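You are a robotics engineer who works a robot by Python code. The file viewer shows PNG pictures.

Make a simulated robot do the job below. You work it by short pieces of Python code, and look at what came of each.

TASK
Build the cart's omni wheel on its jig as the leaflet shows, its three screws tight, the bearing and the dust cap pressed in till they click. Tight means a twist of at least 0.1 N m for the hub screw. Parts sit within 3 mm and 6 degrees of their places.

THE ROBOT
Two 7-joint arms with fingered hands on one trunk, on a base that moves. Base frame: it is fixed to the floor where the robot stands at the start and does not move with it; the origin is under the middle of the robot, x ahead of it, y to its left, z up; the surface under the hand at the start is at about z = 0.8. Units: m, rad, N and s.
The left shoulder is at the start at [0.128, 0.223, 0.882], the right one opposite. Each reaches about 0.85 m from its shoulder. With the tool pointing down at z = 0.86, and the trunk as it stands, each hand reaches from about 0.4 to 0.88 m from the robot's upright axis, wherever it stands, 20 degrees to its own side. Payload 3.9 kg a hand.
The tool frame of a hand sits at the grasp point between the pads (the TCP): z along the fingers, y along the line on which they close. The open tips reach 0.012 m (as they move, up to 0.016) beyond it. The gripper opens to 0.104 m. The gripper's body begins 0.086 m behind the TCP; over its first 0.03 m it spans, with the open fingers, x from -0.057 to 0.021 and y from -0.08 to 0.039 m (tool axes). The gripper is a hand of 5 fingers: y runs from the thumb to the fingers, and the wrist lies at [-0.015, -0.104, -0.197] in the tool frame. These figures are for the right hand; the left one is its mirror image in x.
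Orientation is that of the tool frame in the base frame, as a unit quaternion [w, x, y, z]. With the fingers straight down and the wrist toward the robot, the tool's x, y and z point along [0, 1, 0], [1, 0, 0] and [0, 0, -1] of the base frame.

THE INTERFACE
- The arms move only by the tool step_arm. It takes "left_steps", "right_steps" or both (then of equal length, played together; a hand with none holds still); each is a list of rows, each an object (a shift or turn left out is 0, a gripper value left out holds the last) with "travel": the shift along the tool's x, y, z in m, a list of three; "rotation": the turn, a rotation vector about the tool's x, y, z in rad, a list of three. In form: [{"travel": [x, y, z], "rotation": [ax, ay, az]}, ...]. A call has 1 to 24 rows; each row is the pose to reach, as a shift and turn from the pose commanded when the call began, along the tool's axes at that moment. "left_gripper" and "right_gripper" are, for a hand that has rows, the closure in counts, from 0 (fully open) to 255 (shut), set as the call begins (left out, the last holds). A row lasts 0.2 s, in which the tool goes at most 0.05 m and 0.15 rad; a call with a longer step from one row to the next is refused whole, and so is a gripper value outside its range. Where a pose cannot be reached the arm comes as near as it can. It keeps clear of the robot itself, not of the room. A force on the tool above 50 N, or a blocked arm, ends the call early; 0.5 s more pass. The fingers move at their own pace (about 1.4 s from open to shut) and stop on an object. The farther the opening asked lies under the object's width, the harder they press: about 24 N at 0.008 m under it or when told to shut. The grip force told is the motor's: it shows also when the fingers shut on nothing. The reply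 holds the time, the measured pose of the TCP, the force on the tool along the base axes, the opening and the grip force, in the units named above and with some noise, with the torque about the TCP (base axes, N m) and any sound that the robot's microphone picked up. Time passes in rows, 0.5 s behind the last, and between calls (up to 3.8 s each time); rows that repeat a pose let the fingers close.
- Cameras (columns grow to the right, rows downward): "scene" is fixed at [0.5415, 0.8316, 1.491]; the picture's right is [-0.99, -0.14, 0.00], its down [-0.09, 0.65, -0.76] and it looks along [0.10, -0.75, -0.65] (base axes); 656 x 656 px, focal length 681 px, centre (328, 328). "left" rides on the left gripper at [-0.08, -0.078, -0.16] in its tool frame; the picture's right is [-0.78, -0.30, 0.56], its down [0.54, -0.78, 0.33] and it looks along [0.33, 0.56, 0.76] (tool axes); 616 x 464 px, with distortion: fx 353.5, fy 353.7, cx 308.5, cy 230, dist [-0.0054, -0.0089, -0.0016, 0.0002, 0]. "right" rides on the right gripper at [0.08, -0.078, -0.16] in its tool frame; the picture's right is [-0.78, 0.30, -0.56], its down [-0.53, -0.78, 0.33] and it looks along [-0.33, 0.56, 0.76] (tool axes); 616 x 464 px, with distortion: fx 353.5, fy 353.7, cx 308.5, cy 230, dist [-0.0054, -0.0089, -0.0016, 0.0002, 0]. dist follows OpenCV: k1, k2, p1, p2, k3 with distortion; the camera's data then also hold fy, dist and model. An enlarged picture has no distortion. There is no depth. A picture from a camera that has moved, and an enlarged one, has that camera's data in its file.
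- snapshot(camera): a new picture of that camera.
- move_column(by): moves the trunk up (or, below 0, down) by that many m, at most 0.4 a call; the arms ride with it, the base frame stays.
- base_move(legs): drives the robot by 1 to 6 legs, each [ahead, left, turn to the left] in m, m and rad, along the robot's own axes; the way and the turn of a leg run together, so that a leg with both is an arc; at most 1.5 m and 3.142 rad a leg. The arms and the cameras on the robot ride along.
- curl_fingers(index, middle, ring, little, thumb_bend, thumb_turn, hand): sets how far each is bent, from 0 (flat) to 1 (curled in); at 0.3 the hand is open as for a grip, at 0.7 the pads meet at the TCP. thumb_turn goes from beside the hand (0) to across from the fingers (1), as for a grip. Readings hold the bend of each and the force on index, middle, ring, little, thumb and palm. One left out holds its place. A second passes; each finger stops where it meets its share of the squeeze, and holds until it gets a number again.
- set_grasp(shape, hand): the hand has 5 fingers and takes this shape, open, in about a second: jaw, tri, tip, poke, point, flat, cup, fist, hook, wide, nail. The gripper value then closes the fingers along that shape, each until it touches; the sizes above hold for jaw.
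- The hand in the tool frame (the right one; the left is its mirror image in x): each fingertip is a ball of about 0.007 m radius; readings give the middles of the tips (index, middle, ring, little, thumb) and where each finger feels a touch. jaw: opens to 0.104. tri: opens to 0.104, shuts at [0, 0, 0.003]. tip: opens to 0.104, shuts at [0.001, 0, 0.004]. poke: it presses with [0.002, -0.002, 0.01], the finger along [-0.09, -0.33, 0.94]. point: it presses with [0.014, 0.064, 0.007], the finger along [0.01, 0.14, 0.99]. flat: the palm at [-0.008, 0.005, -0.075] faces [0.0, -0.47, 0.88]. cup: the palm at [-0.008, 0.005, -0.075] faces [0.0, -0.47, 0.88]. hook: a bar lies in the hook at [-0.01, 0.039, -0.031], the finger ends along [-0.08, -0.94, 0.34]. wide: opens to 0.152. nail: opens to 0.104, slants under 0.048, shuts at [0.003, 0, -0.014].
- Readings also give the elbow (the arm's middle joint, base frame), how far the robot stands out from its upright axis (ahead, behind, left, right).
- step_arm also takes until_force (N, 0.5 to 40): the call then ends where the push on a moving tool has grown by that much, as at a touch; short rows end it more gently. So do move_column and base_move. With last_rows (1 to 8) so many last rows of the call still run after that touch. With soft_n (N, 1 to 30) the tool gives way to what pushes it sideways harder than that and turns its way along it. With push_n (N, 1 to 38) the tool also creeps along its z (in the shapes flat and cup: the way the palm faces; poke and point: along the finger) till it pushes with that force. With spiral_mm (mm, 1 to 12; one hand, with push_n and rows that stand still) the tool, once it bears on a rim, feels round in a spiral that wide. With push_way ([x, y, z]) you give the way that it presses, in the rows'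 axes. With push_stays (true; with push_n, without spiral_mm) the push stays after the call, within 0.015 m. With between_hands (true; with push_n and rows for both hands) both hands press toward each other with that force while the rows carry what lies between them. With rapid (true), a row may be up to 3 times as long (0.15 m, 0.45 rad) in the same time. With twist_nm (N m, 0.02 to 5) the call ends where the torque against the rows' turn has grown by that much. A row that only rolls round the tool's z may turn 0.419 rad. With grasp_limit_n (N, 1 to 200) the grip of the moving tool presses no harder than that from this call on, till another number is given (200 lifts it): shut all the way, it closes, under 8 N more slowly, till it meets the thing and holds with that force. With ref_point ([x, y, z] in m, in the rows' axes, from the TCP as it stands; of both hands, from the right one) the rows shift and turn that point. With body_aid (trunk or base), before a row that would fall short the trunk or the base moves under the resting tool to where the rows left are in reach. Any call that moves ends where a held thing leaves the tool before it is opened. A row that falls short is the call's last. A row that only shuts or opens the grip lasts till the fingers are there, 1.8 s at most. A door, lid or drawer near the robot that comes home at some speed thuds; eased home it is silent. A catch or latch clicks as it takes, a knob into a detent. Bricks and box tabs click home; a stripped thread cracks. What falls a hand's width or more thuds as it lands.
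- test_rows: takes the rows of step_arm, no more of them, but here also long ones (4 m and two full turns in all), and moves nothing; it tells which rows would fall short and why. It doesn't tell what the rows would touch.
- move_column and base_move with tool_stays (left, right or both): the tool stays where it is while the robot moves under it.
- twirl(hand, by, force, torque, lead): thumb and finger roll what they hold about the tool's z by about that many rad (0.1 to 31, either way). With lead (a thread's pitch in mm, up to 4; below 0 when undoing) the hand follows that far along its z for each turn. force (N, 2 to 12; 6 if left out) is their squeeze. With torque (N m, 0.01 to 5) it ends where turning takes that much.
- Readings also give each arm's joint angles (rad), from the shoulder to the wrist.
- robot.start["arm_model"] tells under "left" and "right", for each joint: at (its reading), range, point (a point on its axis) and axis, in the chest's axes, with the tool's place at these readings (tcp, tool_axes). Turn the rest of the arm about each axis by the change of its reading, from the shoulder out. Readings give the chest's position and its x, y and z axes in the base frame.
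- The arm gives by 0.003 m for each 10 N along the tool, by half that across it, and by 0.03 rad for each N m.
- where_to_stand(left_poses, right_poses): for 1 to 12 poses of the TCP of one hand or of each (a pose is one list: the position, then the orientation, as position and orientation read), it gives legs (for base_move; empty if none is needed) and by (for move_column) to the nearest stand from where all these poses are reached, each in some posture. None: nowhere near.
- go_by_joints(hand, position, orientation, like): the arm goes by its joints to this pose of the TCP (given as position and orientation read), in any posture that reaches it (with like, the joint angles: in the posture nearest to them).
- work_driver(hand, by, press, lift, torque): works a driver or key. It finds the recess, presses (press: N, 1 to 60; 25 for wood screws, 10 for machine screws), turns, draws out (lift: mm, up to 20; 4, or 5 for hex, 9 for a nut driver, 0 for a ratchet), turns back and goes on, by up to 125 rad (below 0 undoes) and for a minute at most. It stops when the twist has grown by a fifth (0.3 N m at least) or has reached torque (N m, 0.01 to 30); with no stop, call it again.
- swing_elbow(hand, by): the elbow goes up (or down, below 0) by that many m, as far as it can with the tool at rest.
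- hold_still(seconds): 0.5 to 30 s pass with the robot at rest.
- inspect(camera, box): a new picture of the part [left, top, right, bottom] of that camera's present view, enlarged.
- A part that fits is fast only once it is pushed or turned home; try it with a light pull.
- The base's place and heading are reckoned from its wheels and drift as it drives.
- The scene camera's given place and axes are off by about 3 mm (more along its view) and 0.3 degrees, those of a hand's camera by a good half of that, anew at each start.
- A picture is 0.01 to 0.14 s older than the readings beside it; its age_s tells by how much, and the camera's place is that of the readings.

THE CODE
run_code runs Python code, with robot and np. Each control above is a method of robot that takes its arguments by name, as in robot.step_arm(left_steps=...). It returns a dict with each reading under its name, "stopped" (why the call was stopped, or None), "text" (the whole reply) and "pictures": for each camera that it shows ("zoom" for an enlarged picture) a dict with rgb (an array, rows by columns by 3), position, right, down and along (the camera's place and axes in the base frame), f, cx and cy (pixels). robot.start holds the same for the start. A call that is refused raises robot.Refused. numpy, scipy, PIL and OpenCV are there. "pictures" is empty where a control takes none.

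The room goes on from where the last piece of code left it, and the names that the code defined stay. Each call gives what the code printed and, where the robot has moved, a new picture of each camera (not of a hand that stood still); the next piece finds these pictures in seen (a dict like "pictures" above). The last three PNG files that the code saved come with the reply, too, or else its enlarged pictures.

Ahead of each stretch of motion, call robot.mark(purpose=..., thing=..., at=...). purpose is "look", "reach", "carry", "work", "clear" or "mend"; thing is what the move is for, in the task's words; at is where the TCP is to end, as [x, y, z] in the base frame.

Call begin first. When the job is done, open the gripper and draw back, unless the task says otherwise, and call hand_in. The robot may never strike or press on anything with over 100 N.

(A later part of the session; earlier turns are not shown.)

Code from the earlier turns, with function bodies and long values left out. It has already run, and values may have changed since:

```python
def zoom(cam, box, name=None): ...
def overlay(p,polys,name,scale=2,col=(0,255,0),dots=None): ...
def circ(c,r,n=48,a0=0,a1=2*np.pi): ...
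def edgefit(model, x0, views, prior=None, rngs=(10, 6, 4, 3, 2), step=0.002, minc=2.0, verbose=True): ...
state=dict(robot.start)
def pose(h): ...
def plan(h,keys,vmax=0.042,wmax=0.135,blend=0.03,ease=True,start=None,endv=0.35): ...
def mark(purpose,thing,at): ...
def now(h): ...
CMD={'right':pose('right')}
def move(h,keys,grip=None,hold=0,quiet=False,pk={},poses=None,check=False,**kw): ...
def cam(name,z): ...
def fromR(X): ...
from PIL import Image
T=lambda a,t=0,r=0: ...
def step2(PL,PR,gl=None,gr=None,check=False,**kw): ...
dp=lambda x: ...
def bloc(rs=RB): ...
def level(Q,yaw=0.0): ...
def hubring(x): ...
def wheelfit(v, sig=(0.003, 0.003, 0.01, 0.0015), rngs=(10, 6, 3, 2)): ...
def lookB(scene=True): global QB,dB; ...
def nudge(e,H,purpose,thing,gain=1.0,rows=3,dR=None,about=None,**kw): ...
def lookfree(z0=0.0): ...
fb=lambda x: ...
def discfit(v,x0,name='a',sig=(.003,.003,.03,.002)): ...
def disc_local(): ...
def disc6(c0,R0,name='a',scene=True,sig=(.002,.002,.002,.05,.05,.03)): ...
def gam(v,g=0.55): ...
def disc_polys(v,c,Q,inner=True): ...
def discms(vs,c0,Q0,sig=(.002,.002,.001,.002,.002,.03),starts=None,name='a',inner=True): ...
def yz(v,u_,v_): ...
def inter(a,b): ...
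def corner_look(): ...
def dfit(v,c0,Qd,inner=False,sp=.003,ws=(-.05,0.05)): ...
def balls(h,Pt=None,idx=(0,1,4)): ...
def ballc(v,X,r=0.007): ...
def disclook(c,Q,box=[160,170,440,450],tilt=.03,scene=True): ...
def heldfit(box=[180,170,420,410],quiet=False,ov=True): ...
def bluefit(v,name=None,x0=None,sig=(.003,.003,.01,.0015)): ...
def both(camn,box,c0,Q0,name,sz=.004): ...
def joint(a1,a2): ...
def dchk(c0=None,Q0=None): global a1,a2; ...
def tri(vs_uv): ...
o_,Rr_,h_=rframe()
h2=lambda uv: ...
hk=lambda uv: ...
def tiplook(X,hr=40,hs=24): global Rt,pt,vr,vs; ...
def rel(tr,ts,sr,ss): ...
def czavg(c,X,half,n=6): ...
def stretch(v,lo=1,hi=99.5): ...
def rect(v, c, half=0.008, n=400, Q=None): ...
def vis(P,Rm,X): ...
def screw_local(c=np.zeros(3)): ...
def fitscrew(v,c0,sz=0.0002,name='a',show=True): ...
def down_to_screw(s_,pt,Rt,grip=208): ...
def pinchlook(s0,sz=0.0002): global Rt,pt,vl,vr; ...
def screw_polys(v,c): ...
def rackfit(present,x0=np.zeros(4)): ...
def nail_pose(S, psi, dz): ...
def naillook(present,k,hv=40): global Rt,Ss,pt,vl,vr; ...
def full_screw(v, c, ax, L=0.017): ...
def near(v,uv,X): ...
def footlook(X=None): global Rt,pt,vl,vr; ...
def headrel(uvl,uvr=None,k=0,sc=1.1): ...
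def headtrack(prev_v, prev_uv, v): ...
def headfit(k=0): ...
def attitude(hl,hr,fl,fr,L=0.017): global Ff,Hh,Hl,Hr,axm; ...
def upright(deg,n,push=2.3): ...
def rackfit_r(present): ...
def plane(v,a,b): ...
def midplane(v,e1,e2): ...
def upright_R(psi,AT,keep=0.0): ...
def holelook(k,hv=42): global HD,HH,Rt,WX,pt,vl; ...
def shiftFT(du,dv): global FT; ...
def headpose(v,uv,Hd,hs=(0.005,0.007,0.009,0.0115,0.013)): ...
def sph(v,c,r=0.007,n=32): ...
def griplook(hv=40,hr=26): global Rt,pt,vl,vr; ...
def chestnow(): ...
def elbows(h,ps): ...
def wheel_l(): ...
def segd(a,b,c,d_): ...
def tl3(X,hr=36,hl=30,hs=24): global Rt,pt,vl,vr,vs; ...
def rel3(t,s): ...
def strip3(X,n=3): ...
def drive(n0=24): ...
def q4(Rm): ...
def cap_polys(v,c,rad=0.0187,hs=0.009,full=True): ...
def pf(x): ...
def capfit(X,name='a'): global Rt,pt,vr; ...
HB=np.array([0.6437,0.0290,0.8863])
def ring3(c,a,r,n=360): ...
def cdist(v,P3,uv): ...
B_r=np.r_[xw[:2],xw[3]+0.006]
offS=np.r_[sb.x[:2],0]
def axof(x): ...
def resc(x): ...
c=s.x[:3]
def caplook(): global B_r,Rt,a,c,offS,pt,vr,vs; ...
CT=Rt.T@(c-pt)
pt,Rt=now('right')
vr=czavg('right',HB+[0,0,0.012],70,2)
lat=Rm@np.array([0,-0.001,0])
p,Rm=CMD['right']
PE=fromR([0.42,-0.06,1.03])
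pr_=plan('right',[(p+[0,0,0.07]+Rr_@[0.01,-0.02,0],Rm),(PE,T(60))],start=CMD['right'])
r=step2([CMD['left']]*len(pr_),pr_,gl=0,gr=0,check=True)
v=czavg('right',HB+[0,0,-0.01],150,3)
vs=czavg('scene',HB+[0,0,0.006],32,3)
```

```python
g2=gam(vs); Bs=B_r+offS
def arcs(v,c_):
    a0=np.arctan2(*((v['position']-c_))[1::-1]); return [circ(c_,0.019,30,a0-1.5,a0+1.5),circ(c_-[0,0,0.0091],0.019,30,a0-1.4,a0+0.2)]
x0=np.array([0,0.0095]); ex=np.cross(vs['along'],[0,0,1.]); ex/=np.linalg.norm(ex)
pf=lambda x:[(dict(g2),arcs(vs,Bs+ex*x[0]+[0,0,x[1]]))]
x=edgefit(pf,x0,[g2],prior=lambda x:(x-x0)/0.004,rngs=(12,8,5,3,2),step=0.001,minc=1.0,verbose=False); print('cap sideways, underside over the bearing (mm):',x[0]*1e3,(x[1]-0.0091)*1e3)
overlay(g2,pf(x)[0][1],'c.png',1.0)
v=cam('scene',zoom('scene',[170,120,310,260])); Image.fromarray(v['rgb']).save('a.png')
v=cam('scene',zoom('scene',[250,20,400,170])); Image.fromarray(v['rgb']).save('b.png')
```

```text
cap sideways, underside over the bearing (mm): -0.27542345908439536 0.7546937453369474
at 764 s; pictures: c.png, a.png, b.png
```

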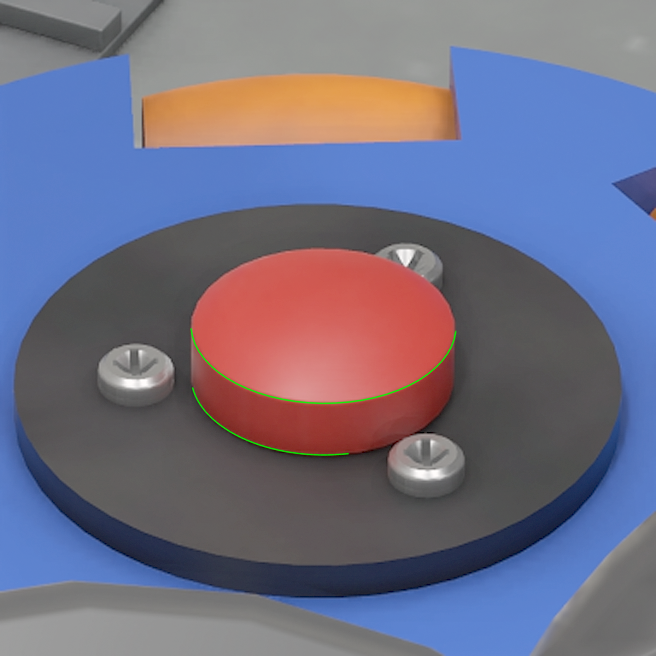

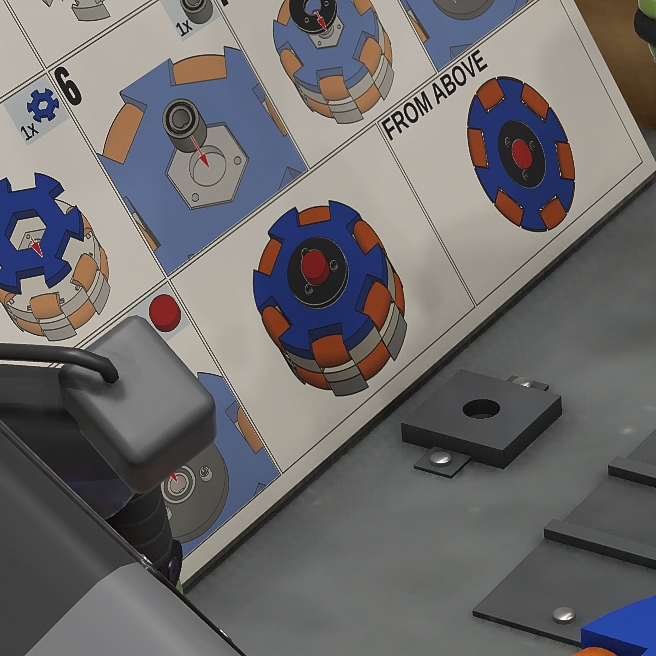

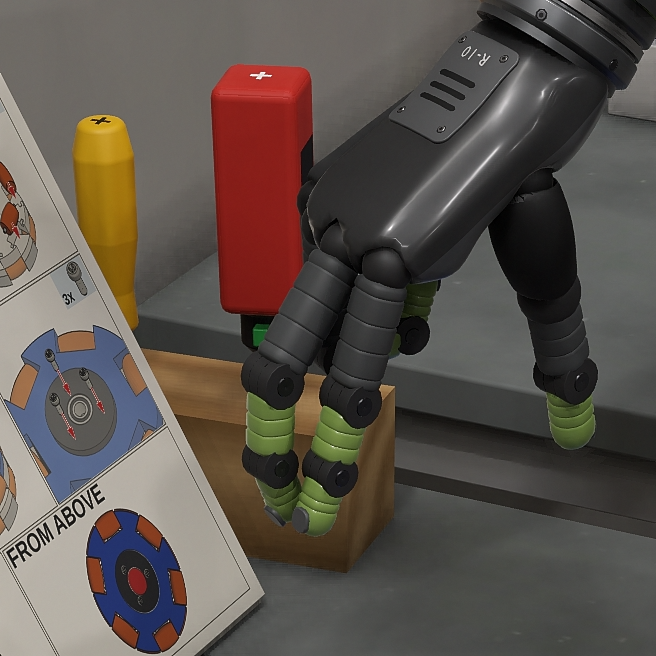

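Request:
hand_in()

```text
Handed in.
```

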